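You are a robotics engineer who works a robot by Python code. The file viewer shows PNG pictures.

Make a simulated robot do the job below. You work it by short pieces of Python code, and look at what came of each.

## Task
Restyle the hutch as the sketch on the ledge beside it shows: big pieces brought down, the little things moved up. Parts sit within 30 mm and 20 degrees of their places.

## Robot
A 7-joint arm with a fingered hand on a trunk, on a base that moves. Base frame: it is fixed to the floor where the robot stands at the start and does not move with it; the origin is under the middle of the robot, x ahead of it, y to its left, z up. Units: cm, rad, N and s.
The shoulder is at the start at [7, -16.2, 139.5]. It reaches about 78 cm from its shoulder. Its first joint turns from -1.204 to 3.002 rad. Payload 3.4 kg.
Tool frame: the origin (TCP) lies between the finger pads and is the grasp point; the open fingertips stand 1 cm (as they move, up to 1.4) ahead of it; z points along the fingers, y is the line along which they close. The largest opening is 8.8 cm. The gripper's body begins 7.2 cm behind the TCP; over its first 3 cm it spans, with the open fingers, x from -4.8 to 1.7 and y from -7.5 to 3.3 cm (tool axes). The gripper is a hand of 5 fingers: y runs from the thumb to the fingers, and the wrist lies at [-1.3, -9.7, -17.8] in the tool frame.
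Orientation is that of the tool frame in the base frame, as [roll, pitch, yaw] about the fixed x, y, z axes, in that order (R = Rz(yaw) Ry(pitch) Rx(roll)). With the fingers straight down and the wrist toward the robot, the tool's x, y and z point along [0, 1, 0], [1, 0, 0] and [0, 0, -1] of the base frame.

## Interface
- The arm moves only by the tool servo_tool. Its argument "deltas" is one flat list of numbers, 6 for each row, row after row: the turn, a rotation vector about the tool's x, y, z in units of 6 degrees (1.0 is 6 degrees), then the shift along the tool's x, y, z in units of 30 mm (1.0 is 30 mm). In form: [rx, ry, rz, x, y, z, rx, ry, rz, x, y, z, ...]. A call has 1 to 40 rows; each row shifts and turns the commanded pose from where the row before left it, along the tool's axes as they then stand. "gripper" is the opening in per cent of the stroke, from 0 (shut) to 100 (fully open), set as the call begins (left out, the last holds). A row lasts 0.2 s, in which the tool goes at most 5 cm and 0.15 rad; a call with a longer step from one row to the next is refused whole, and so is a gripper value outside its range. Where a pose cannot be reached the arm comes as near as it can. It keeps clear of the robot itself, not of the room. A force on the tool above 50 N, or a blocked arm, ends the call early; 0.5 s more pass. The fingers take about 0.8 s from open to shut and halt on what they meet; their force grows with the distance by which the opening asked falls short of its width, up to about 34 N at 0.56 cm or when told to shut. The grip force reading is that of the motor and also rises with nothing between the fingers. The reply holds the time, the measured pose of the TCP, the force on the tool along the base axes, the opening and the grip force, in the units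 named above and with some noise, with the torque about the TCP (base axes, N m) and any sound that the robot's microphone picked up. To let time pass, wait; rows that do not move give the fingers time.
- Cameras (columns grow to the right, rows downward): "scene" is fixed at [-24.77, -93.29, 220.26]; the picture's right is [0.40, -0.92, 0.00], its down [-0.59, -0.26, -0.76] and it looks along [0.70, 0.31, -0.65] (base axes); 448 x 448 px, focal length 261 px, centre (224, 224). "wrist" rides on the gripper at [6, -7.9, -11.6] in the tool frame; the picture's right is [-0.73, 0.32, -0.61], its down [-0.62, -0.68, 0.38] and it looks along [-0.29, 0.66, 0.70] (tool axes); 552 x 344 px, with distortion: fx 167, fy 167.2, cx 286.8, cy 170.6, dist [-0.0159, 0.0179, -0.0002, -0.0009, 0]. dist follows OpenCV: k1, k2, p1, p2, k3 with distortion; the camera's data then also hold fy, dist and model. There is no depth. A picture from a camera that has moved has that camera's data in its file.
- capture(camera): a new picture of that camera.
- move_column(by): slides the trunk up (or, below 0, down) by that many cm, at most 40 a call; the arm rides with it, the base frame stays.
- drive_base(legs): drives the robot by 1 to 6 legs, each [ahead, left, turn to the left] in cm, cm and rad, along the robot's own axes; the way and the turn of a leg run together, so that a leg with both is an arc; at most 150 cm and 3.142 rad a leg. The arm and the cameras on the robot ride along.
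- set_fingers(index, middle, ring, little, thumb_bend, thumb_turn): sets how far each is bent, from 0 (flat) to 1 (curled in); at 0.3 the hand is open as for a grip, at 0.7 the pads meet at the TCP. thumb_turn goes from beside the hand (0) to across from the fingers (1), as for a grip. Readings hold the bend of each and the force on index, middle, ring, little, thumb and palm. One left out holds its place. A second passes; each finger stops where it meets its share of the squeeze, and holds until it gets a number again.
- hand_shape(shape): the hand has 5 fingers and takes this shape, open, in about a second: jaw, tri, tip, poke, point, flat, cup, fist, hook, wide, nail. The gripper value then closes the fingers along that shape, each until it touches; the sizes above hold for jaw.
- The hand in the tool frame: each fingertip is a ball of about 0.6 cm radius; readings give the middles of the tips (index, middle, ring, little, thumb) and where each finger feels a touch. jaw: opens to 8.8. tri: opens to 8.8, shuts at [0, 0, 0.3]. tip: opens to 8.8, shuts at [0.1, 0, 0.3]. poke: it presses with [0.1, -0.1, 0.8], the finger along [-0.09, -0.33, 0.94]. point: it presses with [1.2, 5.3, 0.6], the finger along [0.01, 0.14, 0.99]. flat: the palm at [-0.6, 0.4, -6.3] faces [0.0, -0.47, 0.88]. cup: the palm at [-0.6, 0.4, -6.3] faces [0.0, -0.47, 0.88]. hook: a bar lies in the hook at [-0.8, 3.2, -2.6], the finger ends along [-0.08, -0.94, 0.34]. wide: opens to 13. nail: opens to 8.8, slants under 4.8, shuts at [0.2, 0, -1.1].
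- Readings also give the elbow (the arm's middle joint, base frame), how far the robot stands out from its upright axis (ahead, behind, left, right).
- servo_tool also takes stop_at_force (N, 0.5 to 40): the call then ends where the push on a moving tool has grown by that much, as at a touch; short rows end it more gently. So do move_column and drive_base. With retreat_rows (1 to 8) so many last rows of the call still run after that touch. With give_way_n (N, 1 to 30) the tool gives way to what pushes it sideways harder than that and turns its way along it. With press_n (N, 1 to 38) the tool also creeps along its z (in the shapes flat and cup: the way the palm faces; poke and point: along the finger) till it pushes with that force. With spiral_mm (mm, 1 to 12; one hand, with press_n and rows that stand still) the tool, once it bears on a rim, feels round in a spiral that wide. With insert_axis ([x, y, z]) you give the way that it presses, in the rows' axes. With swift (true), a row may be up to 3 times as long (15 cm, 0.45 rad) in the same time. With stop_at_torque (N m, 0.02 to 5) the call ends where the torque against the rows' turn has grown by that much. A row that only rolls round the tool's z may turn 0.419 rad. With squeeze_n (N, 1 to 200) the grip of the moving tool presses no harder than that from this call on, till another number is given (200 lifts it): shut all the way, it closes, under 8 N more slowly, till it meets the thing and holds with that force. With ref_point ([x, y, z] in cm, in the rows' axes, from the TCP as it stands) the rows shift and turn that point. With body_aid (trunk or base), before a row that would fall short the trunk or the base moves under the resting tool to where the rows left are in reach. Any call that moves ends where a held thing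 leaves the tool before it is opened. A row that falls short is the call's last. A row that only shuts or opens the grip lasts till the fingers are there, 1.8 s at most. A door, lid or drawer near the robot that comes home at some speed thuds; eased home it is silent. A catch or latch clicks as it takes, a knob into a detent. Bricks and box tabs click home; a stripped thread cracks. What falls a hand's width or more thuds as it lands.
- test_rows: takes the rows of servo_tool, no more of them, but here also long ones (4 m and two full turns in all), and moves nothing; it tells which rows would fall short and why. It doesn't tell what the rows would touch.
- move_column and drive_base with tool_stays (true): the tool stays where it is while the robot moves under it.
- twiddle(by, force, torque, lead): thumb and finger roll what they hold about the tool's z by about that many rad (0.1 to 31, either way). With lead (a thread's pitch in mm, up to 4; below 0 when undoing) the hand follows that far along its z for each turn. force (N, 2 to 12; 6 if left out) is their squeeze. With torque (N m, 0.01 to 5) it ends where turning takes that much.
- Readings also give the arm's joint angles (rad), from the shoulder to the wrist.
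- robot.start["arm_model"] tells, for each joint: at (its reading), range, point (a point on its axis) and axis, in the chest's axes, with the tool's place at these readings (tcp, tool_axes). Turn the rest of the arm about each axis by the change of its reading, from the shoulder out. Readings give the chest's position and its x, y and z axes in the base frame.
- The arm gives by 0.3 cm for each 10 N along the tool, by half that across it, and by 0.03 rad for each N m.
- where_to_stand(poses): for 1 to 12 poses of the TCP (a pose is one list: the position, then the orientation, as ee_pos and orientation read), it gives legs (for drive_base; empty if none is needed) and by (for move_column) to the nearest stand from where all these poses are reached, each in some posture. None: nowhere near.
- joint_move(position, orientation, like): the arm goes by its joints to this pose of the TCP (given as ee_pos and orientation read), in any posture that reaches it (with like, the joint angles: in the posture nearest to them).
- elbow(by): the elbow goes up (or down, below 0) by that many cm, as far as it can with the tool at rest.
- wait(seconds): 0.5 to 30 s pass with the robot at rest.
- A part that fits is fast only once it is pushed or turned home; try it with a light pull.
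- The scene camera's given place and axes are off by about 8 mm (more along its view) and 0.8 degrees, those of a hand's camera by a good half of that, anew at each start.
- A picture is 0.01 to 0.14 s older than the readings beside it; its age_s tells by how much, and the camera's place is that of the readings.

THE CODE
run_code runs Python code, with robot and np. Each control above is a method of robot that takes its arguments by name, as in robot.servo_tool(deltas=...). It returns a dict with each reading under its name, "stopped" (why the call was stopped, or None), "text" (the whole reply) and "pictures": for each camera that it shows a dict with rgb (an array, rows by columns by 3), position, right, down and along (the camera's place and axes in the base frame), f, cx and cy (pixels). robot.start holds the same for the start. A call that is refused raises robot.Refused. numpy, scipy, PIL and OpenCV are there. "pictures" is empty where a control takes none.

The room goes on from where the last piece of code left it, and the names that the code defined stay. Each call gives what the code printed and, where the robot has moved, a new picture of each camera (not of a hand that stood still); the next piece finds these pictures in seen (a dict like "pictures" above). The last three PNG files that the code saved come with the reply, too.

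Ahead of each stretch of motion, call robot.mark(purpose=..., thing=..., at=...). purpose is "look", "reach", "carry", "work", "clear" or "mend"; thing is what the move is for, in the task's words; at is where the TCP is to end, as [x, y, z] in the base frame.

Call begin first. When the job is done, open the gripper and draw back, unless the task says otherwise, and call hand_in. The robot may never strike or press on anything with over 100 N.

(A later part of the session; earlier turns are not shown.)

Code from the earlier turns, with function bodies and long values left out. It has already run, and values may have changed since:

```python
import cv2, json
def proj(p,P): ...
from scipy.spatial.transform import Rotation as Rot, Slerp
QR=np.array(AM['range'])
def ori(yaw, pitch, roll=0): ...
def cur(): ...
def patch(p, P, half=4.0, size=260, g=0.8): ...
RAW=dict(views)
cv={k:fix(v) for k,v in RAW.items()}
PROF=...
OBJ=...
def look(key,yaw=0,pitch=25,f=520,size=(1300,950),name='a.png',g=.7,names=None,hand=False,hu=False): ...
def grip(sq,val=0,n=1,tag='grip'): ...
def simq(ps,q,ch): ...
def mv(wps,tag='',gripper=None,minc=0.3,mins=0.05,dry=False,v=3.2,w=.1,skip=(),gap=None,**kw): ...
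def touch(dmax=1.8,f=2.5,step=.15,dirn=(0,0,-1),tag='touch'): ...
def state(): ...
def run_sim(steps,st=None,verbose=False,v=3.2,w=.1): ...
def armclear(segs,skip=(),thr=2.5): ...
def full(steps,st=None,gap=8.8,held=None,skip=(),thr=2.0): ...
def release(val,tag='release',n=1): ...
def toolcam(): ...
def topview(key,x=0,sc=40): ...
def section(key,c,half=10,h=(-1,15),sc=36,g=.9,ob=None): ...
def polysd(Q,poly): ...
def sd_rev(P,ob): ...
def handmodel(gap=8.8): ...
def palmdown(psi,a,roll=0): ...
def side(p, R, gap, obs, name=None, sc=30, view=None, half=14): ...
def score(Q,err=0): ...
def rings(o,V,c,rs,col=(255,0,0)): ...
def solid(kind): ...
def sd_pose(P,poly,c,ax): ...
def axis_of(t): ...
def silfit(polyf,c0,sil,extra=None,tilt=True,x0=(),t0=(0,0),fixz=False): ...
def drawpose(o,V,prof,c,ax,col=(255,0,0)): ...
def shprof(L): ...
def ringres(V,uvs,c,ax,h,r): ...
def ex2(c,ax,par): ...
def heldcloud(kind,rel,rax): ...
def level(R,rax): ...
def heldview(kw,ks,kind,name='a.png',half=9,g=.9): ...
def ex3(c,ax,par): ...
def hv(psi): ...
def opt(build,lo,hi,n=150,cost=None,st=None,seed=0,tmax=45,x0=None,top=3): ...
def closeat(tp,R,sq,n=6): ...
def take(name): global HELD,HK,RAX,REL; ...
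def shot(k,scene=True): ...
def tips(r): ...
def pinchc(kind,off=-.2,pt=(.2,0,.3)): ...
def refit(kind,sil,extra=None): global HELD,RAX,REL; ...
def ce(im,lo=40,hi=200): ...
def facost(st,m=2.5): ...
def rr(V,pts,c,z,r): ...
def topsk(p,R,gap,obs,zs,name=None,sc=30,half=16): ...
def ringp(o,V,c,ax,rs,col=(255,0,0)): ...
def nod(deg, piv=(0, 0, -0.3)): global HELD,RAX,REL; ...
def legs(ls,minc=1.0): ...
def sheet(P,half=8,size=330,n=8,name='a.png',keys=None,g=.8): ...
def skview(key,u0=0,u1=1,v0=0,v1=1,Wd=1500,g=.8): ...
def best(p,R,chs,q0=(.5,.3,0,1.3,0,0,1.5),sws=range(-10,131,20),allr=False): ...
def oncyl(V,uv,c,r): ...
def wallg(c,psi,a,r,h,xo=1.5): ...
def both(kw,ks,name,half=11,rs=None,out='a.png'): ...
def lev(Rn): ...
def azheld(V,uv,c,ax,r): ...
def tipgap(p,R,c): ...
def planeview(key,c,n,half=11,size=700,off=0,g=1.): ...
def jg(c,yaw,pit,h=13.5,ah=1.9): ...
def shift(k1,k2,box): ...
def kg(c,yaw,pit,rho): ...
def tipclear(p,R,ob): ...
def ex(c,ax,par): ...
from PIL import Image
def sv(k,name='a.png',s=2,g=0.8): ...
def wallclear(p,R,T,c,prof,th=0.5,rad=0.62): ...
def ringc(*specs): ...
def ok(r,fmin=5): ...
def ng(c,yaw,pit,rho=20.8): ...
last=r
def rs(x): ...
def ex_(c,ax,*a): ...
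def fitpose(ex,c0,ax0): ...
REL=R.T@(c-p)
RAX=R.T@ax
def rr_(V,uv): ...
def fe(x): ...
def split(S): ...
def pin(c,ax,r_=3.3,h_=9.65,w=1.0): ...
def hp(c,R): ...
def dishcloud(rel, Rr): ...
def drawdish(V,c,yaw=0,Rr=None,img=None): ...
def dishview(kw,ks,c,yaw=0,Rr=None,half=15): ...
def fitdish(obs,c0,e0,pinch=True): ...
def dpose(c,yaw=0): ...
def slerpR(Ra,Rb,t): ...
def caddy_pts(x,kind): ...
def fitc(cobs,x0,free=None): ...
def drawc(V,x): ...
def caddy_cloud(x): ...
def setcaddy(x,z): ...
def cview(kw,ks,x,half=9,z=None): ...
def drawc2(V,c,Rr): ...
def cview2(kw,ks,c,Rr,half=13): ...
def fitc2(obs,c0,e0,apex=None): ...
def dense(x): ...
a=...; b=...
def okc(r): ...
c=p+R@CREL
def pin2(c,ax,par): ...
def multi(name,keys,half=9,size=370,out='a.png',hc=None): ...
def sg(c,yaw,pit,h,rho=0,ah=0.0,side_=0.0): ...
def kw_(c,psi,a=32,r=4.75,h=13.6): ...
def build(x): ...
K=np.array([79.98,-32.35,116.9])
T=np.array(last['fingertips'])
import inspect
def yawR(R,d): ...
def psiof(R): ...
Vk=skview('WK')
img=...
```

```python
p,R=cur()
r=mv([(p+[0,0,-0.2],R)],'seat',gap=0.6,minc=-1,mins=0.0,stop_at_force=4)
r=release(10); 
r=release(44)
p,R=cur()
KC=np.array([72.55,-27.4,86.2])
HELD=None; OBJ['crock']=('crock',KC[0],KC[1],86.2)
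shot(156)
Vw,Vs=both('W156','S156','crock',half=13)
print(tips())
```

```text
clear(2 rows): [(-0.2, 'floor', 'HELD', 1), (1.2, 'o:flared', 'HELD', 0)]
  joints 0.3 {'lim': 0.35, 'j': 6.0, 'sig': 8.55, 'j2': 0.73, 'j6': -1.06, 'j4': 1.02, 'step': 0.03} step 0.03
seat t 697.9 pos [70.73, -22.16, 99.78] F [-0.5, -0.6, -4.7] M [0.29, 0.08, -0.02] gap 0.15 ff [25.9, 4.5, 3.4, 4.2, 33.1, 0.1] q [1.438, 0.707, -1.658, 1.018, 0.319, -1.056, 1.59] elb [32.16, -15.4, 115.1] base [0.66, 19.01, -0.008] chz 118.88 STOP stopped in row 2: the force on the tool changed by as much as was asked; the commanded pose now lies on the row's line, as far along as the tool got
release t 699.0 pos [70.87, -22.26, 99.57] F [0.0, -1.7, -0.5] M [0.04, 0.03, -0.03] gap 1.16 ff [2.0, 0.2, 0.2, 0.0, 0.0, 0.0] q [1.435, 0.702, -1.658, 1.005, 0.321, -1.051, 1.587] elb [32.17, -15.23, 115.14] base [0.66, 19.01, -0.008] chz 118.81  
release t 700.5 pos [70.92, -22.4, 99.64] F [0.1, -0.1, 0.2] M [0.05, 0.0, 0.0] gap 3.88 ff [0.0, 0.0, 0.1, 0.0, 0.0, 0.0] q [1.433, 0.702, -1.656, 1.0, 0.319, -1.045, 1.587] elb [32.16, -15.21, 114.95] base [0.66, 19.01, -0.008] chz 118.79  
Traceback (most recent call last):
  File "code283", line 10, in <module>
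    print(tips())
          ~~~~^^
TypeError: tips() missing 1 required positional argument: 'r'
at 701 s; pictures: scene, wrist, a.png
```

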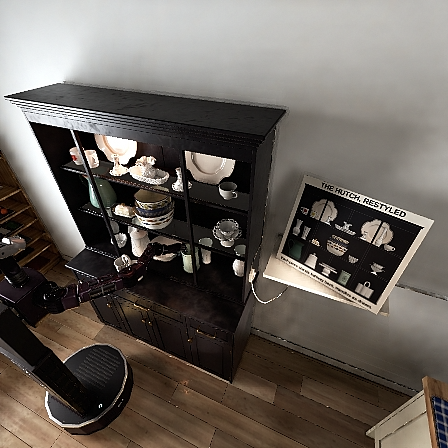

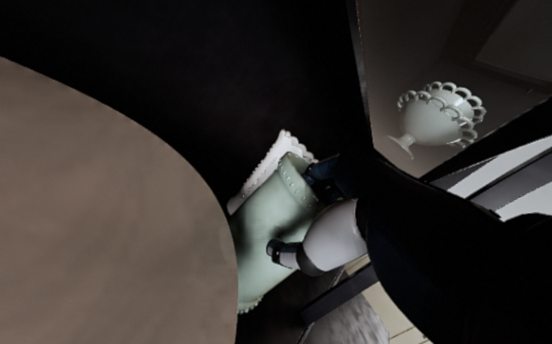

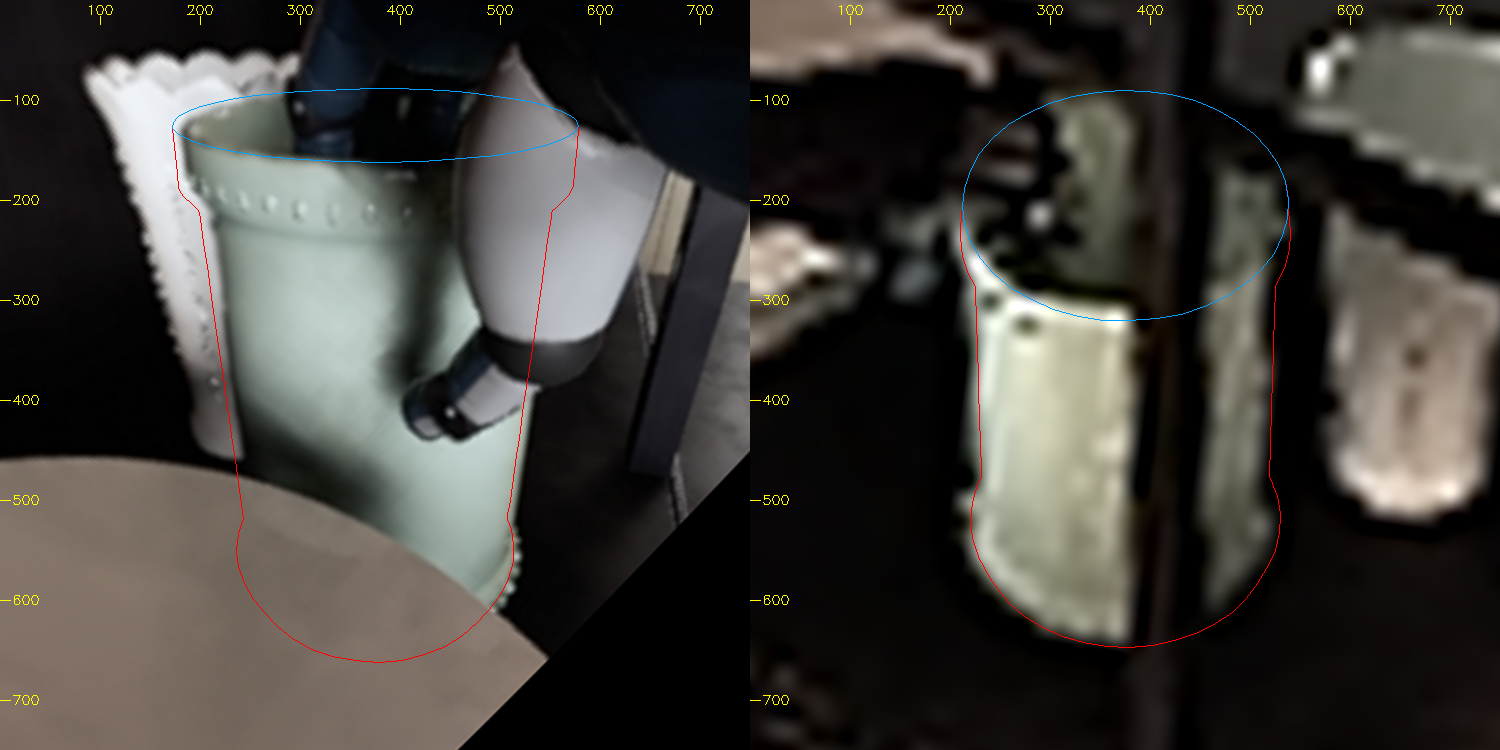

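```python
KC=np.array([72.3,-27.45,86.2]); OBJ['crock']=('crock',KC[0],KC[1],86.2)
p,R=cur()
print(p, kw_(KC,-45)[0], np.degrees(Rot.from_matrix(kw_(KC,-45)[1]@R.T).as_rotvec()))
T=tips(last()) if True else None
print(T)
try: print(wallclear(p,R,T,KC,PROF['crock']))
except Exception as e: print(e)
def swing(p,R,c,d):
    Z=Rot.from_euler('z',d,degrees=True).as_matrix(); return c+Z@(p-c),Z@R
for pe in (4,8,12):
    W_=[kw_(KC,a_) for a_ in np.linspace(-35,pe,5)]
    print(pe); full([('arm',W_)],gap=3.9,skip=('o:crock',))
```

```text
[ 70.92 -22.4   99.64] [ 69.93 -23.1   99.8 ] [-0.08 -0.64 -0.03]
Traceback (most recent call last):
  File "code284", line 4, in <module>
    T=tips(last()) if True else None
           ~~~~^^
TypeError: 'dict' object is not callable
at 701 s; pictures: none, as the robot has not moved
```

```python
T=tips(last)
print(T)
try: print(wallclear(p,R,T,KC,PROF['crock']))
except Exception as e: print(e)
def swing(p,R,c,d):
    Z=Rot.from_euler('z',d,degrees=True).as_matrix(); return c+Z@(p-c),Z@R
for pe in (48,52,56):
    W_=[swing(p,R,KC,a_) for a_ in np.linspace(10,pe,5)]
    print(pe); full([('arm',W_)],gap=3.9,skip=('o:crock',))
```

```text
[[0.4, 2.48, 0.39], [-0.86, 2.54, 0.36], [-2.28, 2.6, -0.07], [-3.53, 2.78, -1.05], [0.02, -2.59, 0.28]] None mean [-0.11, -0.46, -0.25] gf 0.0
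None
matmul: Input operand 0 does not have enough dimensions (has 0, gufunc core with signature (n?,k),(k,m?)->(n?,m?) requires 1)
48
 arm {'lim': 0.3, 'j': 3.0, 'sig': 3.39, 'j2': 1.04, 'j6': 0.16, 'j4': 0.99, 'step': 0.19} err 0 step 0.19 end [ 1.71  0.99 -2.26  0.99  0.7   0.16  1.21] sw 122
score 0.09 {'lim': 0.3, 'j': 3.0, 'sig': 3.39, 'j2': 1.04, 'j6': 0.16, 'j4': 0.99, 'step': 0.19}
clear(11 rows): []
forearm: []
52
 arm {'lim': 0.2, 'j': 3.0, 'sig': 3.57, 'j2': 1.04, 'j6': 0.31, 'j4': 0.9, 'step': 0.26} err 0 step 0.26 end [ 1.72  0.96 -2.36  0.9   0.69  0.31  1.27] sw 128
score 0.07 {'lim': 0.2, 'j': 3.0, 'sig': 3.57, 'j2': 1.04, 'j6': 0.31, 'j4': 0.9, 'step': 0.26}
clear(11 rows): []
forearm: []
56
 arm {'lim': 0.14, 'j': 3.0, 'sig': 3.52, 'j2': 1.04, 'j6': 0.46, 'j4': 0.79, 'step': 0.24} err 0 step 0.24 end [ 1.7   0.92 -2.42  0.79  0.66  0.46  1.33] sw 132
score 0.09 {'lim': 0.14, 'j': 3.0, 'sig': 3.52, 'j2': 1.04, 'j6': 0.46, 'j4': 0.79, 'step': 0.24}
clear(12 rows): []
forearm: []
at 701 s; pictures: none, as the robot has not moved
```

```python
W_=[swing(p,R,KC,a_) for a_ in np.linspace(10,50,5)]
robot.mark(purpose='reach',thing='green crock',at=[float(x) for x in W_[-1][0]])
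r=mv(W_,'swing',gap=3.9,skip=('o:crock',),mins=0.0)
shot(157)
Vw,Vs=both('W157','S157','crock',half=13)
```

```text
clear(11 rows): []
  joints 0.1 {'lim': 0.25, 'j': 3.0, 'sig': 3.48, 'j2': 1.04, 'j6': 0.23, 'j4': 0.95, 'step': 0.23} step 0.23
swing t 703.4 pos [67.43, -25.31, 99.73] F [0.5, -0.5, -0.2] M [-0.01, 0.0, 0.0] gap 3.89 ff [0.0, 0.1, 0.0, 0.0, 0.0, 0.0] q [1.724, 0.967, -2.314, 0.967, 0.735, 0.218, 1.196] elb [26.29, -21.67, 119.98] base [0.66, 19.01, -0.008] chz 118.79
at 703 s; pictures: scene, wrist, a.png
```

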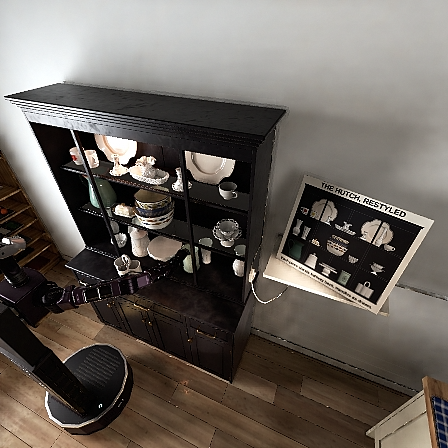

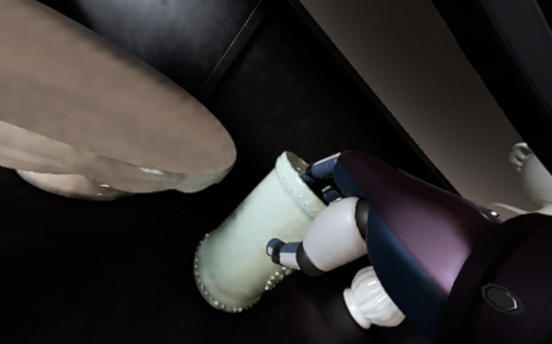

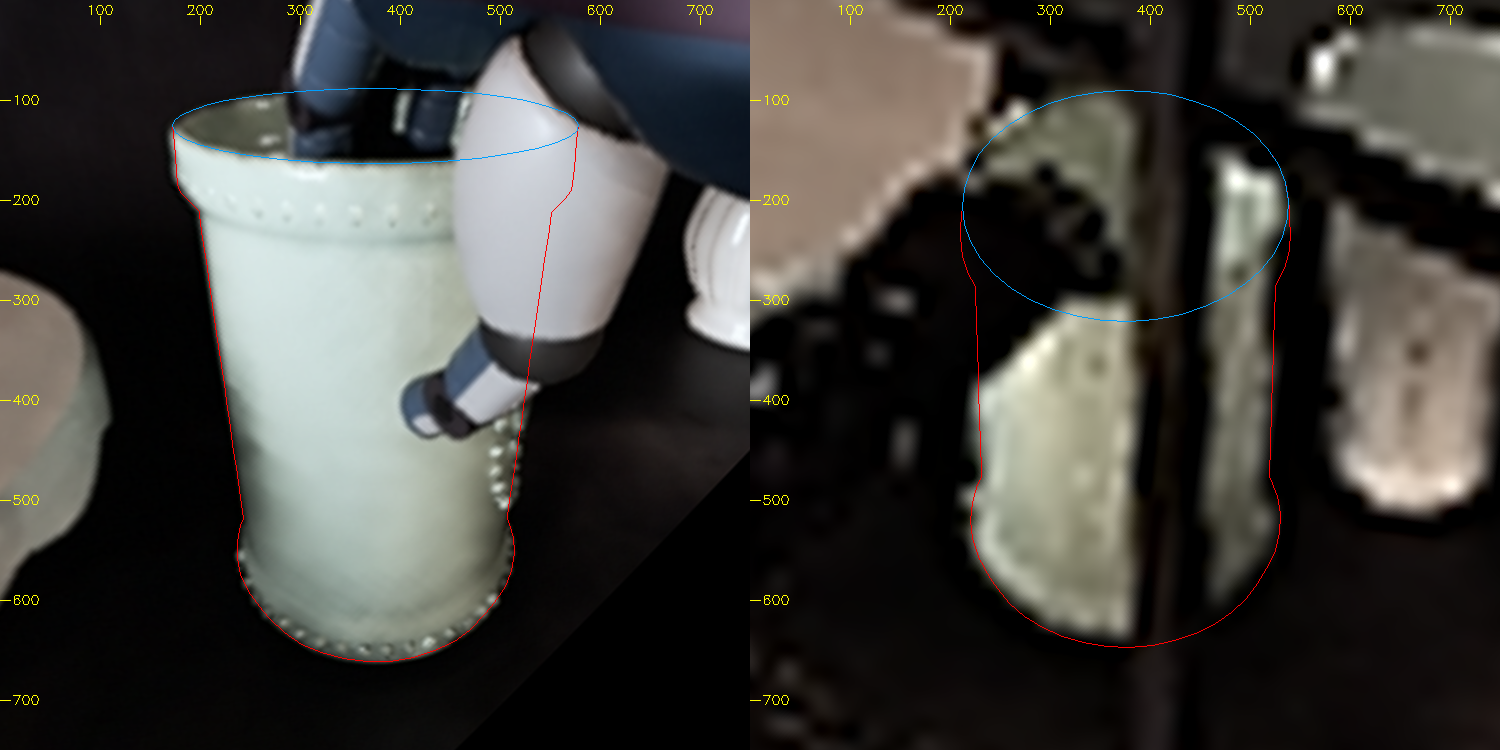

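```python
def unroll(key,c,r,az0,az1,h0,h1,sc=40,g=0.9):
    V=cv(key)
    az=np.radians(np.arange(az0,az1,np.degrees(1/(sc*r)))); hh=np.arange(h1,h0,-1/sc)
    A,H=np.meshgrid(az,hh)
    P=np.stack([c[0]+r*np.cos(A),c[1]+r*np.sin(A),c[2]+H],-1)
    uv=np.array(proj(V,P.reshape(-1,3))).reshape(P.shape[0],P.shape[1],-1)[...,:2].astype(np.float32)
    im=cv2.remap(V['rgb'],uv[...,0],uv[...,1],cv2.INTER_CUBIC)
    im=(255*(im/255.)**g).astype(np.uint8).copy()
    for a in range(int(np.ceil(az0/10))*10,int(az1),10):
        x=int(np.radians(a-az0)*r*sc); cv2.line(im,(x,0),(x,12),(255,255,0),1); cv2.putText(im,str(a),(x-12,25),0,0.4,(255,255,0),1)
    return im
a=unroll('W157',KC,5.15,130,260,0,17)
b=unroll('W72',np.array([79.98,-32.35,116.9]),5.15,170,300,0,17)
c=unroll('S157',KC,5.15,160,290,0,17)
Image.fromarray(np.hstack([a,b,c])).save('a.png')
```

```text
Traceback (most recent call last):
  File "code287", line 12, in <module>
    a=unroll('W157',KC,5.15,130,260,0,17)
  File "code287", line 2, in unroll
    V=cv(key)
TypeError: 'dict' object is not callable
at 703 s; pictures: none, as the robot has not moved
```

```python
print(type(cv), list(cv.keys())[:3], list(cv['W157'].keys()))
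def unroll(key,c,r,az0,az1,h0,h1,sc=40,g=0.9):
    V=cv[key]
    az=np.radians(np.arange(az0,az1,np.degrees(1/(sc*r)))); hh=np.arange(h1,h0,-1/sc)
    A,H=np.meshgrid(az,hh)
    P=np.stack([c[0]+r*np.cos(A),c[1]+r*np.sin(A),c[2]+H],-1)
    uv=np.array(proj(V,P.reshape(-1,3))).reshape(P.shape[0],P.shape[1],-1)[...,:2].astype(np.float32)
    im=cv2.remap(V['rgb'],uv[...,0],uv[...,1],cv2.INTER_CUBIC)
    im=(255*(im/255.)**g).astype(np.uint8).copy()
    for a in range(int(np.ceil(az0/10))*10,int(az1),10):
        x=int(np.radians(a-az0)*r*sc); cv2.line(im,(x,0),(x,12),(255,255,0),1); cv2.putText(im,str(a),(x-12,25),0,0.4,(255,255,0),1)
    return im
a=unroll('W157',KC,5.15,130,260,0,17)
b=unroll('W72',np.array([79.98,-32.35,116.9]),5.15,170,300,0,17)
c=unroll('S157',KC,5.15,160,290,0,17)
Image.fromarray(np.hstack([a,b,c])).save('a.png')
```

```text
<class 'dict'> ['S', 'W0', 'W1'] ['position', 'right', 'down', 'along', 'f', 'cx', 'cy', 'fy', 'dist', 'model', 'age_s', 'rgb']
code288:9: RuntimeWarning: invalid value encountered in power
  im=(255*(im/255.)**g).astype(np.uint8).copy()
code288:9: RuntimeWarning: invalid value encountered in cast
  im=(255*(im/255.)**g).astype(np.uint8).copy()
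at 703 s; pictures: a.png
```

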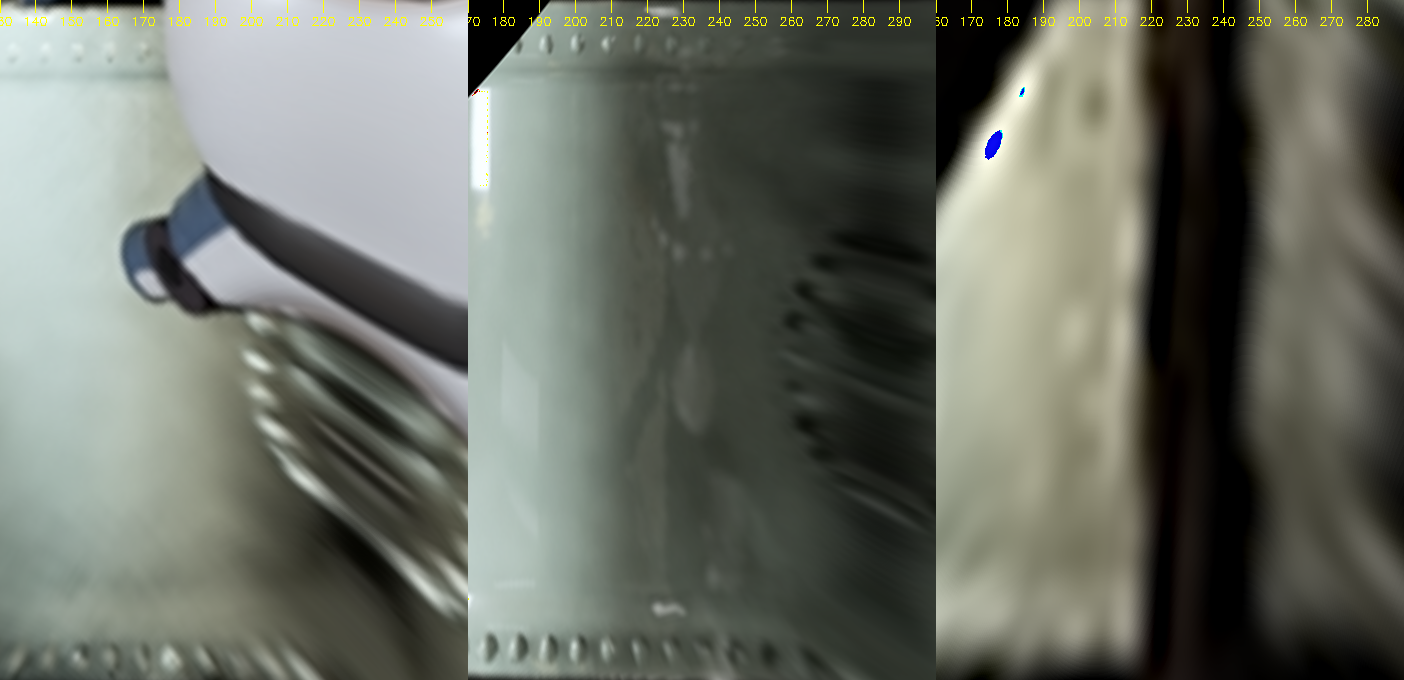

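```python
robot.mark(purpose='work',thing='green crock',at=[float(x) for x in swing(*cur(),KC,-38)[0]])
p,R=cur()
r=closeat(p,R,32,n=7)
r=grip(32,n=2)
p,R=cur()
take('crock')
print(REL,RAX)
shot(158)
Vw,Vs=heldview('W158','S158','crock',half=13)
```

```text
close t 707.3 pos [67.27, -25.24, 99.74] F [-0.3, -0.9, 2.2] M [0.05, 0.38, 0.0] gap 0.68 ff [16.3, 15.3, 2.7, 2.5, 33.0, 0.0] q [1.738, 0.962, -2.34, 0.969, 0.73, 0.22, 1.218] elb [26.21, -21.45, 120.22] base [0.66, 19.01, -0.008] chz 118.85  
   [[0.59, 1.56, 0.36], [-0.72, 0.66, 0.3], [-2.24, 0.61, -0.05], [-3.32, 1.4, -1.13], [0.45, 0.03, -0.08]] [[0.68, 1.52, -0.05], [-0.51, 0.42, 0.12], [-2.27, 0.37, -0.31], [-3.49, 1.07, -1.09], [0.07, -0.07, 0.59]] [0.8, 0.07, 0.59] 31.7
grip t 708.2 pos [67.38, -25.07, 99.76] F [0.0, -0.9, 1.5] M [0.21, 0.37, 0.01] gap 0.68 ff [14.3, 12.1, 2.8, 1.6, 30.4, 0.0] q [1.737, 0.962, -2.339, 0.967, 0.731, 0.222, 1.218] elb [26.21, -21.45, 120.22] base [0.66, 19.01, -0.008] chz 118.85  
  gf 31.8 tips [[0.37, 1.6, 0.32], [-0.78, 0.67, 0.31], [-2.24, 0.61, -0.05], [-3.55, 1.48, -1.19], [0.37, -0.14, -0.09]] [('touch', [[0.65, 1.5, -0.06], [-0.59, 0.38, 0.01], [-2.26, 0.29, -0.25], [-3.46, 1.03, -1.19], [0.01, -0.08, 0.6]])]
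[-2.75 -3.01 14.04] [-0.    0.52 -0.85]
held base [ 72.3  -27.45  86.2 ] axis [ 0. -0.  1.]
at 708 s; pictures: scene, wrist, a.png
```

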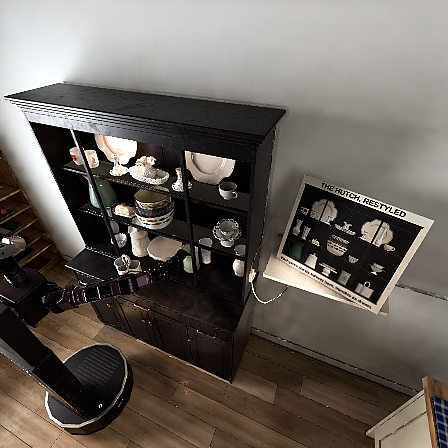

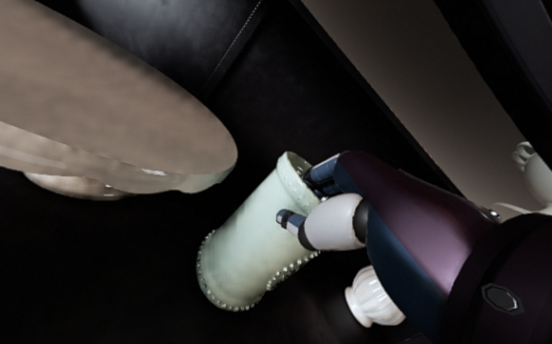

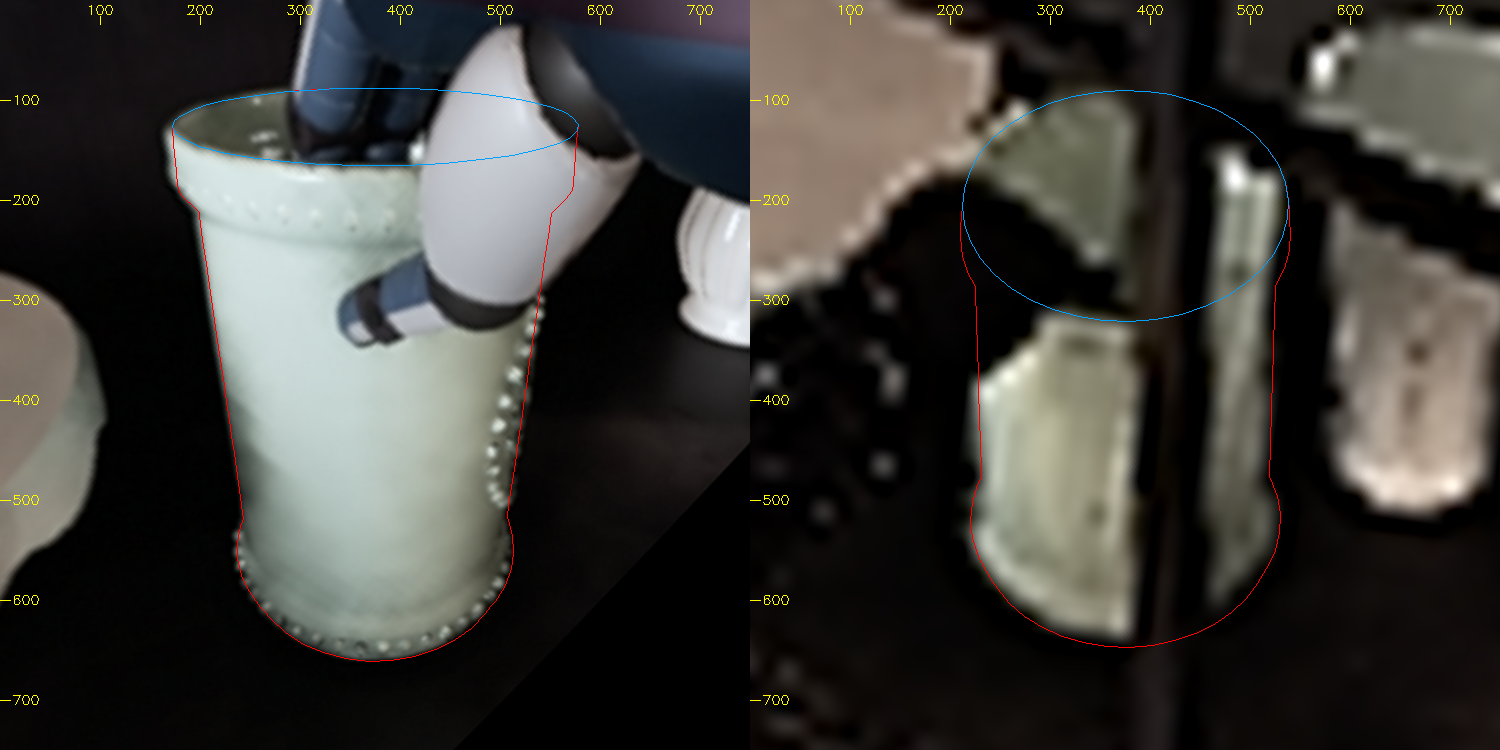

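```python
p,R=cur()
KC2=np.array([72.6,-27.2,86.2])
W_=[(p+[0,0,0.6],R,0.6)]
for f_ in (0.25,0.5,0.75,1.0):
    pp,RR=swing(p,R,KC,-38*f_); W_.append((pp+(KC2-KC)*f_+[0,0,0.8],RR))
r=mv(W_,'turn',gap=0.6,minc=-0.3,mins=0.0,w=0.08); ok(r,3)
shot(159)
Vw,Vs=heldview('W159','S159','crock',half=13)
```

```text
clear(12 rows): [(-0.0, 'floor', 'HELD', 0), (1.0, 'o:flared', 'HELD', 11)]
  joints 0.06 {'lim': 0.22, 'j': 3.0, 'sig': 3.1, 'j2': 1.05, 'j6': 0.22, 'j4': 0.97, 'step': 0.23} step 0.23
turn t 711.6 pos [70.34, -22.55, 100.37] F [-0.1, -0.4, -7.1] M [0.3, 0.21, 0.0] gap 0.53 ff [14.0, 13.3, 1.5, 1.9, 29.9, 0.0] q [1.41, 0.85, -1.595, 1.162, 0.295, -0.871, 1.494] elb [29.42, -18.52, 115.33] base [0.66, 19.01, -0.008] chz 119.11  
held base [ 72.89 -27.44  86.83] axis [-0.01 -0.    1.  ]
at 712 s; pictures: scene, wrist, a.png
```

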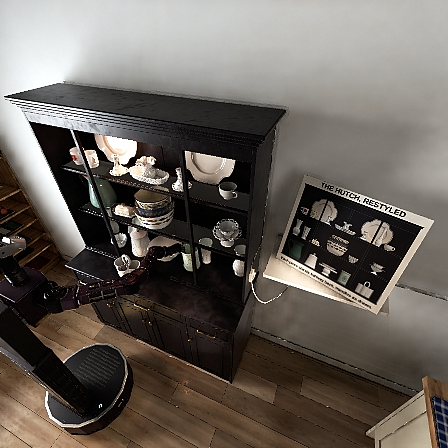

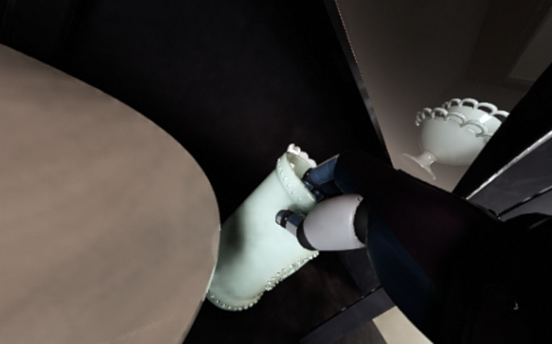

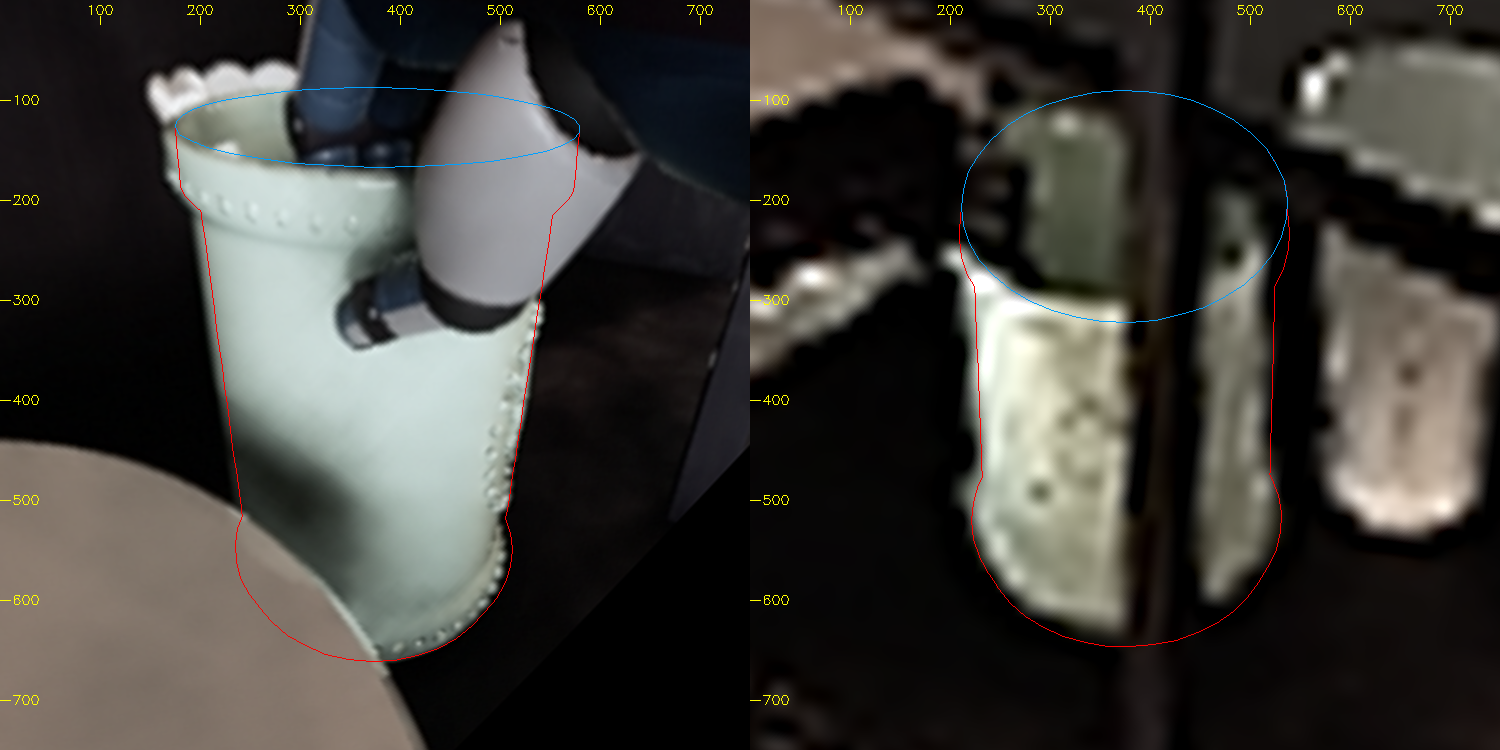

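```python
r=touch(1.4,f=3.5)
p,R=cur(); print('base',p+R@REL)
robot.mark(purpose='clear',thing='green crock',at=[52,-14,108])
r=release(12); r=release(44)
KC=np.array([72.75,-27.25,86.2])
HELD=None; OBJ['crock']=('crock',KC[0],KC[1],86.2)
shot(160)
Vw,Vs=both('W160','S160','crock',half=13)
p,R=cur()
R39=palmdown(psiof(R)+5,40)
print(psiof(R))
for dz in (3.9,):
    W_=[(p+[0,0,dz*0.5],slerpR(R,R39,0.5)),(np.r_[p[:2],103.6],R39),(np.r_[p[:2]-4.5*hv(psiof(R))[:2],103.6],R39),(np.array([52,-12,106]),palmdown(-15,45))]
    full([('arm',W_)],gap=3.9)
```

```text
touch t 713.7 pos [70.2, -22.42, 99.81] F [0.1, -0.1, -4.1] M [0.36, 0.24, -0.03] gap 0.53 ff [16.4, 9.9, 1.7, 2.7, 29.2, 0.0] q [1.395, 0.843, -1.592, 1.154, 0.279, -0.867, 1.501] elb [29.6, -18.4, 115.05] base [0.66, 19.01, -0.008] chz 119.11 STOP stopped in row 8: the force on the tool changed by as much as was asked; the commanded pose now lies on the row's line, as far along as the tool got
base [ 72.72 -27.39  86.29]
release t 714.5 pos [70.24, -22.42, 99.81] F [1.3, -1.1, -0.2] M [0.02, 0.04, 0.07] gap 1.21 ff [0.5, 0.3, 0.0, 1.2, 0.2, 0.1] q [1.395, 0.84, -1.592, 1.143, 0.286, -0.859, 1.494] elb [29.51, -18.3, 114.73] base [0.66, 19.01, -0.008] chz 119.13  
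release t 715.3 pos [70.23, -22.38, 99.82] F [-0.5, 0.3, 1.2] M [-0.02, -0.01, 0.03] gap 3.87 ff [0.0, 0.0, 0.0, 0.1, 0.0, 0.0] q [1.393, 0.838, -1.592, 1.141, 0.283, -0.86, 1.496] elb [29.3, -18.5, 115.12] base [0.66, 19.01, -0.008] chz 119.07  
-33.29069562541033
 arm {'lim': 0.2, 'j': 4.0, 'sig': 9.12, 'j2': 1.39, 'j6': -0.85, 'j4': 1.14, 'step': 0.16} err 0 step 0.16 end [ 1.32  1.39 -1.6   2.31 -0.14 -1.19  1.7 ] sw 97
score 0.17 {'lim': 0.2, 'j': 4.0, 'sig': 9.12, 'j2': 1.39, 'j6': -0.85, 'j4': 1.14, 'step': 0.16}
clear(11 rows): [(-2.1, 'o:crock', 'fing', 0)]
forearm: []
at 715 s; pictures: scene, wrist, a.png
```

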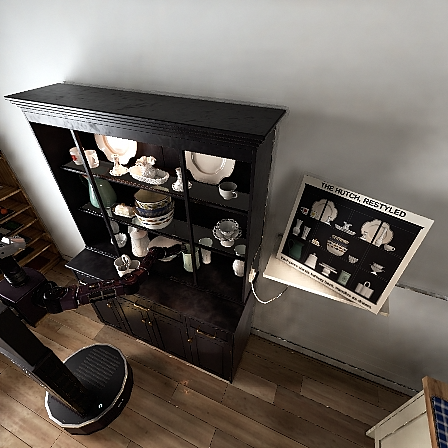

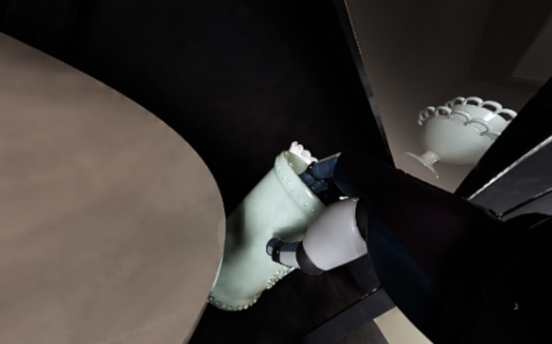

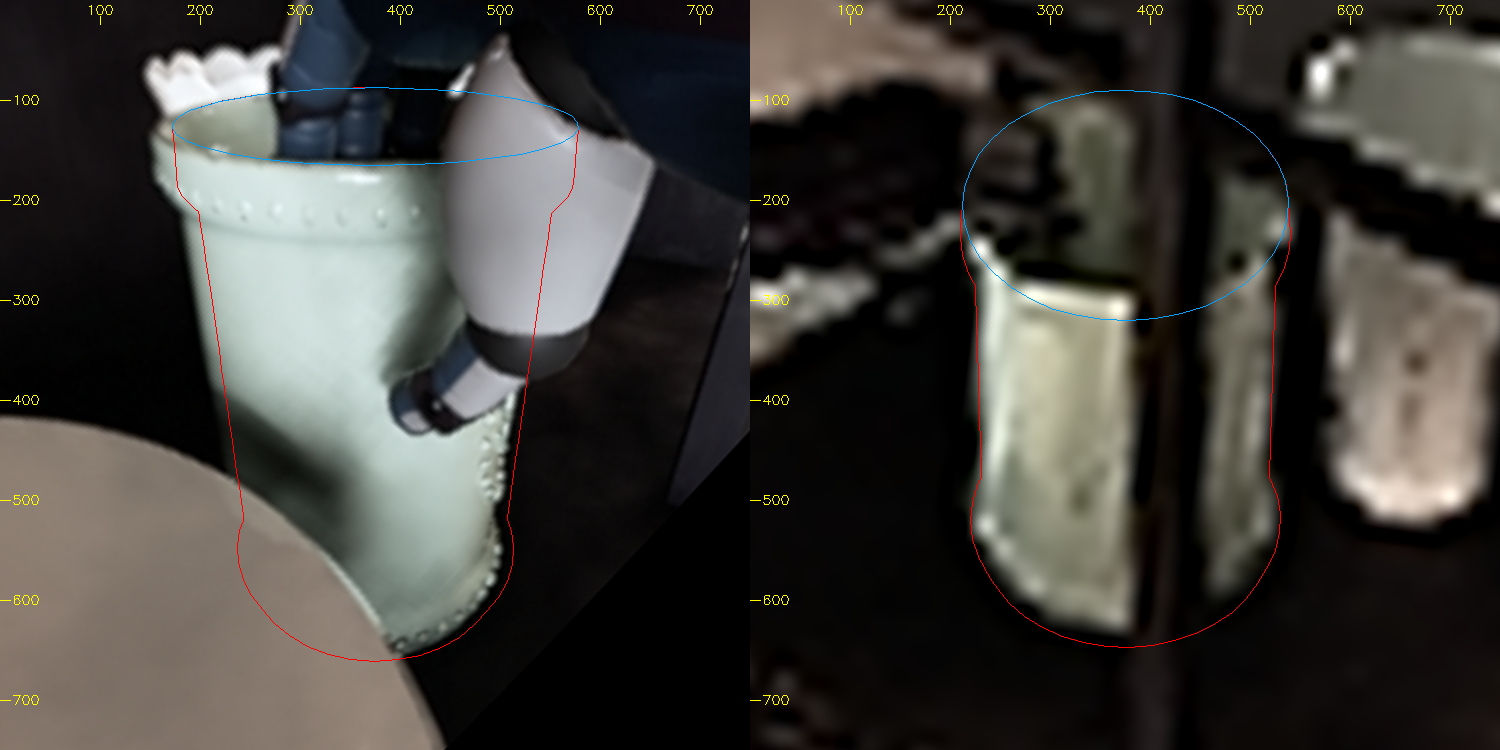

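```python
KC=np.array([73.1,-26.95,86.2]); OBJ['crock']=('crock',KC[0],KC[1],86.2)
print(PROF['bud'],PROF['cup'],PROF['bowl'])
print(sg([80.4,43.6,86.2],45,6,15))
sheet(np.array([80.4,43.6,97.]),half=14,size=370,n=8,name='a.png')
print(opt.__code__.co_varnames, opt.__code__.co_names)
print(state())
```

```text
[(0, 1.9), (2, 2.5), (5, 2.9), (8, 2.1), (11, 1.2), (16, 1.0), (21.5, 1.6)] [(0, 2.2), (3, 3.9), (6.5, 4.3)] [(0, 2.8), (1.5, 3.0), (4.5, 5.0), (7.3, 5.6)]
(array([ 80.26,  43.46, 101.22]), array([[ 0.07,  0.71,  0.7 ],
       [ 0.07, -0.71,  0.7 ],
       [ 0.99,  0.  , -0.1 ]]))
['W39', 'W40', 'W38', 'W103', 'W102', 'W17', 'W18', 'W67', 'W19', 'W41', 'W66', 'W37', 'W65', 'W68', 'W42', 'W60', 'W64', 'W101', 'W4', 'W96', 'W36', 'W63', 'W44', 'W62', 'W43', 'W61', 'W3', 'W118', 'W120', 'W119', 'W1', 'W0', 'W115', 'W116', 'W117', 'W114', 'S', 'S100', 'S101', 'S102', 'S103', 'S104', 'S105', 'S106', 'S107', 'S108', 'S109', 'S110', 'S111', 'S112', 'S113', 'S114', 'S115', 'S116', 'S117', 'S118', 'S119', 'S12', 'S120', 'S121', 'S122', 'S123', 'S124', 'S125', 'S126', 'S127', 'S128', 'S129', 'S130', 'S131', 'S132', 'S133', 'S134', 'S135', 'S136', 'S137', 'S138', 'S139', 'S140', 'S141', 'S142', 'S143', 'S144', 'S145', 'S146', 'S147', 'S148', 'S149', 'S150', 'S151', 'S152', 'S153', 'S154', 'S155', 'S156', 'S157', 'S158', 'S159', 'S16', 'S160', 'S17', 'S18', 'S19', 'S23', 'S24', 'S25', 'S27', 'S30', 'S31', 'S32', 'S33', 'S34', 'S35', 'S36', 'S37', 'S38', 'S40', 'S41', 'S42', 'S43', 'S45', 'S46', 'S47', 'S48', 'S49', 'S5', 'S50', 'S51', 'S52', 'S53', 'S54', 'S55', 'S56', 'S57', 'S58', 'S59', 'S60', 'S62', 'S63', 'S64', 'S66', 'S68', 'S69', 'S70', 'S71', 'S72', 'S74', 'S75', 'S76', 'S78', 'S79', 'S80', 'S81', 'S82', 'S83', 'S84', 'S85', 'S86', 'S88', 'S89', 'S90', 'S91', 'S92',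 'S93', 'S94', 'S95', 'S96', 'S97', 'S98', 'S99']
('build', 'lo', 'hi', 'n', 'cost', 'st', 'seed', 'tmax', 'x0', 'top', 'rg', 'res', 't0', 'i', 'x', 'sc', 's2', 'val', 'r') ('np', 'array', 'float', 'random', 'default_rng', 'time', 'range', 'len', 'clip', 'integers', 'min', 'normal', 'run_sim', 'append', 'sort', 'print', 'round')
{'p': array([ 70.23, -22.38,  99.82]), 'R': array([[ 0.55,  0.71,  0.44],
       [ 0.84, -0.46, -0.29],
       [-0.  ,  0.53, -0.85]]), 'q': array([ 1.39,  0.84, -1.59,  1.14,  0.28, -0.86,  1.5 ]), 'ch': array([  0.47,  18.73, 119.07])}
at 715 s; pictures: a.png
```

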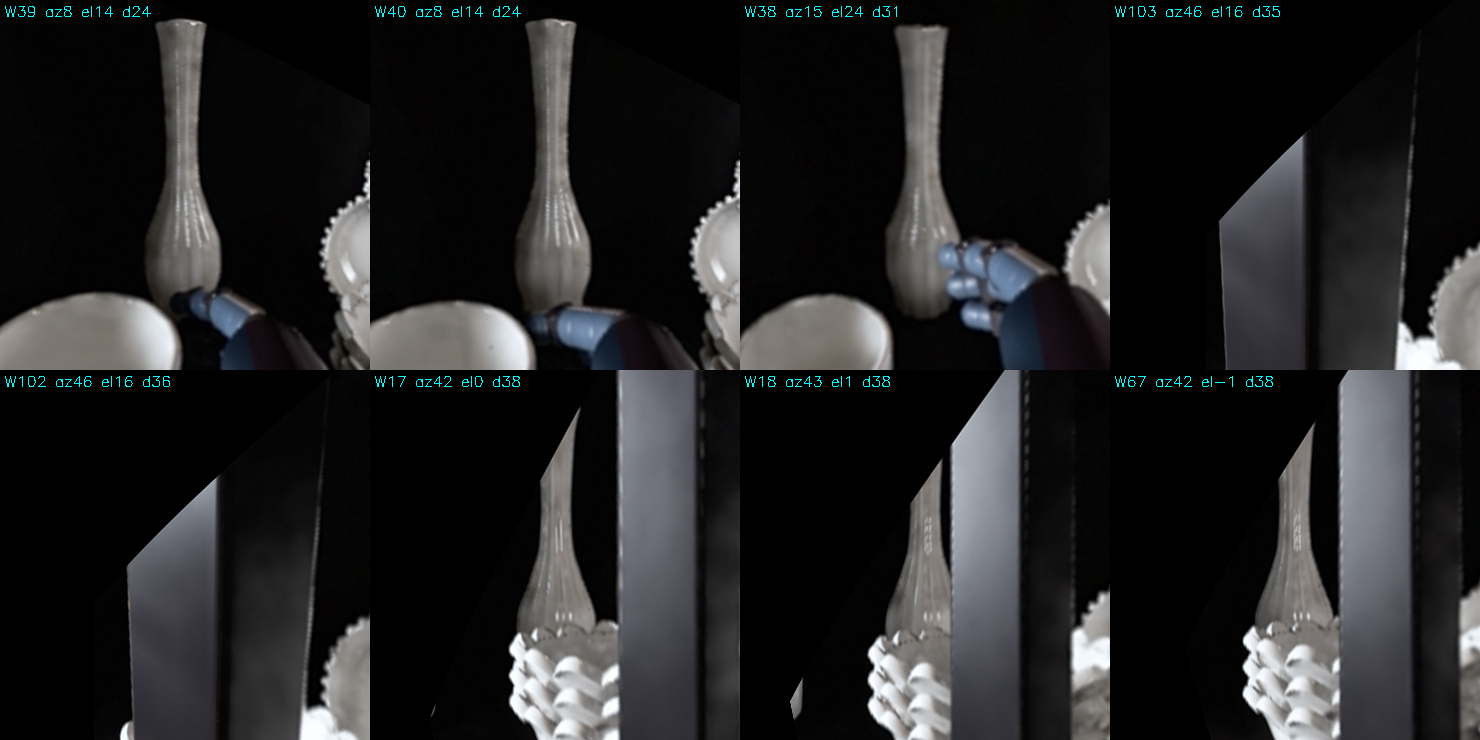

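```python
BU=np.array([80.4,43.6,86.2]); TB=np.array([74.0,-41.8,147.75])
p,R=cur()
def exitK(Rend,pend):
    return [(p+[0,0,1.9],slerpR(R,R39,0.5),1.5),(np.r_[p[:2],103.7],R39,1.5),(np.r_[p[:2]-4.5*hv(psiof(R))[:2],103.7],R39),(np.array([57,-15,104.5]),slerpR(R39,Rend,0.25)),(pend,Rend)]
def build(x):
    dx,dy,dz,yaw,pit,dx2,dy2,yaw2,ye=x
    g,Rg=sg(BU,yaw,pit,15.3); t,Rt=sg(TB,yaw2,pit,15.3)
    Rg0=ori(yaw-10,pit) if False else sg(BU,yaw-8,pit,15.3)[1]
    pe=np.array([52,ye,102.])
    S=[('arm',exitK(Rg0,pe)),('base',(0,dy,0)),('base',(dx,0,dz)),
       ('arm',[(g-12*hv(yaw-25),Rg),(g-6*hv(yaw),Rg),(g,Rg),(g+[0,0,1.5],Rg),(np.array([52,g[1]-3,106]),Rg)]),
       ('base',(dx2,dy2,0)),('base',(0,0,145-119.07-dz)),
       ('arm',[(np.array([53,-49,160.]),Rt),(np.array([60,-47,164.5]),Rt),(t+[0,0,1.2],Rt),(t,Rt)])]
    return S
res=opt(build,[-2,30,-14,30,0,-8,-98,35,-14],[6,52,4,55,14,4,-75,55,4],n=300,tmax=50)
```

```text
-0.015 [  3.9  46.5 -12.4  39.9  14.   -5.4 -90.5  53.1   4. ] -0.01 {'lim': -0.01, 'j': 7.0, 'sig': 4.73, 'j2': 1.59, 'j6': -0.5, 'j4': 0.81, 'step': 0.2} [ 1.82  0.5  -1.15  0.81  1.31 -0.74  1.45]
-0.015 [  3.5  47.4 -12.3  40.   14.   -1.3 -96.9  42.5   4. ] -0.01 {'lim': -0.01, 'j': 7.0, 'sig': 6.4, 'j2': 1.6, 'j6': -0.46, 'j4': 1.14, 'step': 0.18} [ 1.82  0.54 -1.21  1.26  0.78 -0.99  2.15]
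-0.016 [  3.8  46.  -12.5  40.8  14.   -1.8 -93.9  47.1   4. ] -0.02 {'lim': -0.02, 'j': 7.0, 'sig': 6.69, 'j2': 1.58, 'j6': -0.49, 'j4': 1.14, 'step': 0.17} [ 1.81  0.58 -1.19  1.22  0.92 -0.89  2.  ]
238 tries
at 715 s; pictures: none, as the robot has not moved
```

```python
print(QR)
x=[3.5,47.4,-12.3,40,14,-1.3,-96.9,42.5,4]
sc,s2=run_sim(split(build(x)),state(),True)
```

```text
[[-1.15  2.97]
 [-0.4   2.57]
 [-2.57  2.57]
 [ 0.03  2.51]
 [-2.86  2.86]
 [-1.41  1.41]
 [-3.    3.  ]]
 arm {'lim': 0.55, 'j': 6.0, 'sig': 9.12, 'j2': 0.9, 'j6': -0.84, 'j4': 1.14, 'step': 0.03} err 0 step 0.03 end [ 1.39  0.9  -1.58  1.22  0.19 -0.84  1.55] sw 94
 arm {'lim': 0.57, 'j': 6.0, 'sig': 9.76, 'j2': 0.93, 'j6': -0.82, 'j4': 1.22, 'step': 0.03} err 0 step 0.03 end [ 1.4   0.93 -1.57  1.27  0.1  -0.82  1.59] sw 94
 arm {'lim': 0.42, 'j': 6.0, 'sig': 10.1, 'j2': 1.03, 'j6': -0.82, 'j4': 1.27, 'step': 0.1} err 0 step 0.1 end [ 1.38  1.03 -1.57  1.54  0.07 -0.99  1.62] sw 94
 arm {'lim': 0.25, 'j': 6.0, 'sig': 11.73, 'j2': 1.28, 'j6': -0.99, 'j4': 1.54, 'step': 0.13} err 0 step 0.13 end [ 1.3   1.28 -1.5   2.06  0.08 -1.17  1.96] sw 93
 arm {'lim': -0.01, 'j': 7.0, 'sig': 11.73, 'j2': 1.28, 'j6': -1.17, 'j4': 2.06, 'step': 0.1} err 0 step 0.1 end [ 0.93  0.99 -1.42  2.32 -0.33 -1.42  3.02] sw 85
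 arm {'lim': -0.01, 'j': 7.0, 'sig': 7.85, 'j2': 1.15, 'j6': -0.64, 'j4': 1.78, 'step': 0.11} err 0 step 0.11 end [ 1.34  1.13 -1.35  1.78  0.29 -0.64  2.66] sw 85
 arm {'lim': 0.34, 'j': 7.0, 'sig': 6.53, 'j2': 1.13, 'j6': -0.47, 'j4': 1.41, 'step': 0.14} err 0 step 0.14 end [ 1.42  0.94 -1.41  1.41  0.4  -0.47  2.53] sw 85
 arm {'lim': 0.47, 'j': 7.0, 'sig': 6.15, 'j2': 0.94, 'j6': -0.45, 'j4': 1.17, 'step': 0.09} err 0 step 0.09 end [ 1.45  0.74 -1.43  1.17  0.42 -0.45  2.5 ] sw 84
 arm {'lim': 0.5, 'j': 7.0, 'sig': 6.01, 'j2': 0.74, 'j6': -0.45, 'j4': 1.17, 'step': 0.02} err 0 step 0.02 end [ 1.5   0.74 -1.45  1.17  0.47 -0.46  2.47] sw 85
 arm {'lim': 0.07, 'j': 4.0, 'sig': 6.01, 'j2': 1.6, 'j6': -0.46, 'j4': 1.17, 'step': 0.17} err 0 step 0.17 end [ 1.43  1.6  -1.33  2.44  0.4  -0.84  2.73] sw 87
 arm {'lim': 0.07, 'j': 4.0, 'sig': 7.41, 'j2': 1.6, 'j6': -0.84, 'j4': 2.22, 'step': 0.12} err 0 step 0.12 end [ 1.82  1.16 -1.09  2.22  0.94 -1.29  2.42] sw 69
 arm {'lim': 0.12, 'j': 6.0, 'sig': 11.42, 'j2': 1.16, 'j6': -1.26, 'j4': 1.88, 'step': 0.12} err 0 step 0.12 end [ 1.87  0.92 -1.12  1.88  0.91 -1.26  2.29] sw 69
 arm {'lim': 0.15, 'j': 6.0, 'sig': 8.67, 'j2': 0.92, 'j6': -0.99, 'j4': 1.23, 'step': 0.14} err 0 step 0.14 end [ 1.84  0.52 -1.2   1.23  0.8  -0.99  2.12] sw 72
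 arm {'lim': 0.42, 'j': 6.0, 'sig': 8.67, 'j2': 0.54, 'j6': -0.99, 'j4': 1.23, 'step': 0.01} err 0 step 0.01 end [ 1.82  0.54 -1.21  1.26  0.78 -0.99  2.15] sw 72
at 715 s; pictures: none, as the robot has not moved
```

```python
def build(x):
    dx,dy,dz,yaw,pit,dx2,dy2,yaw2,ye,fr=x
    g,Rg=sg(BU,yaw,pit,15.3); t,Rt=sg(TB,yaw2,pit,15.3)
    Rg0=slerpR(R39,Rg,fr)
    pe=np.array([52,ye,102.])
    S=[('arm',exitK(Rg0,pe)),('base',(0,dy,0)),('base',(dx,0,dz)),
       ('arm',[(g-13*hv(yaw-22),Rg),(g-6*hv(yaw),Rg),(g,Rg),(g+[0,0,1.5],Rg),(np.array([52,g[1]-3,106]),Rg)]),
       ('base',(dx2,dy2,0)),('base',(0,0,145-119.07-dz)),
       ('arm',[(np.array([53,-49,160.]),Rt),(np.array([60,-47,164.5]),Rt),(t+[0,0,1.2],Rt),(t,Rt)])]
    return S
res=opt(build,[-2,30,-14,30,2,-8,-98,35,-14,0.3],[6,54,4,55,14,4,-75,55,4,0.9],n=400,tmax=60,cost=lambda x:0.004*abs(x[0])+0.004*abs(x[2])+0.003*abs(x[5]) )
```

```text
Traceback (most recent call last):
  File "code295", line 11, in <module>
    res=opt(build,[-2,30,-14,30,2,-8,-98,35,-14,0.3],[6,54,4,55,14,4,-75,55,4,0.9],n=400,tmax=60,cost=lambda x:0.004*abs(x[0])+0.004*abs(x[2])+0.003*abs(x[5]) )
  File "code57", line 9, in opt
    sc,s2=run_sim(build(x),st);val=min(sc[0],.22)-(cost(x,s2) if cost else 0)
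                                                   ~~~~^^^^^^
TypeError: <lambda>() takes 1 positional argument but 2 were given
at 715 s; pictures: none, as the robot has not moved
```

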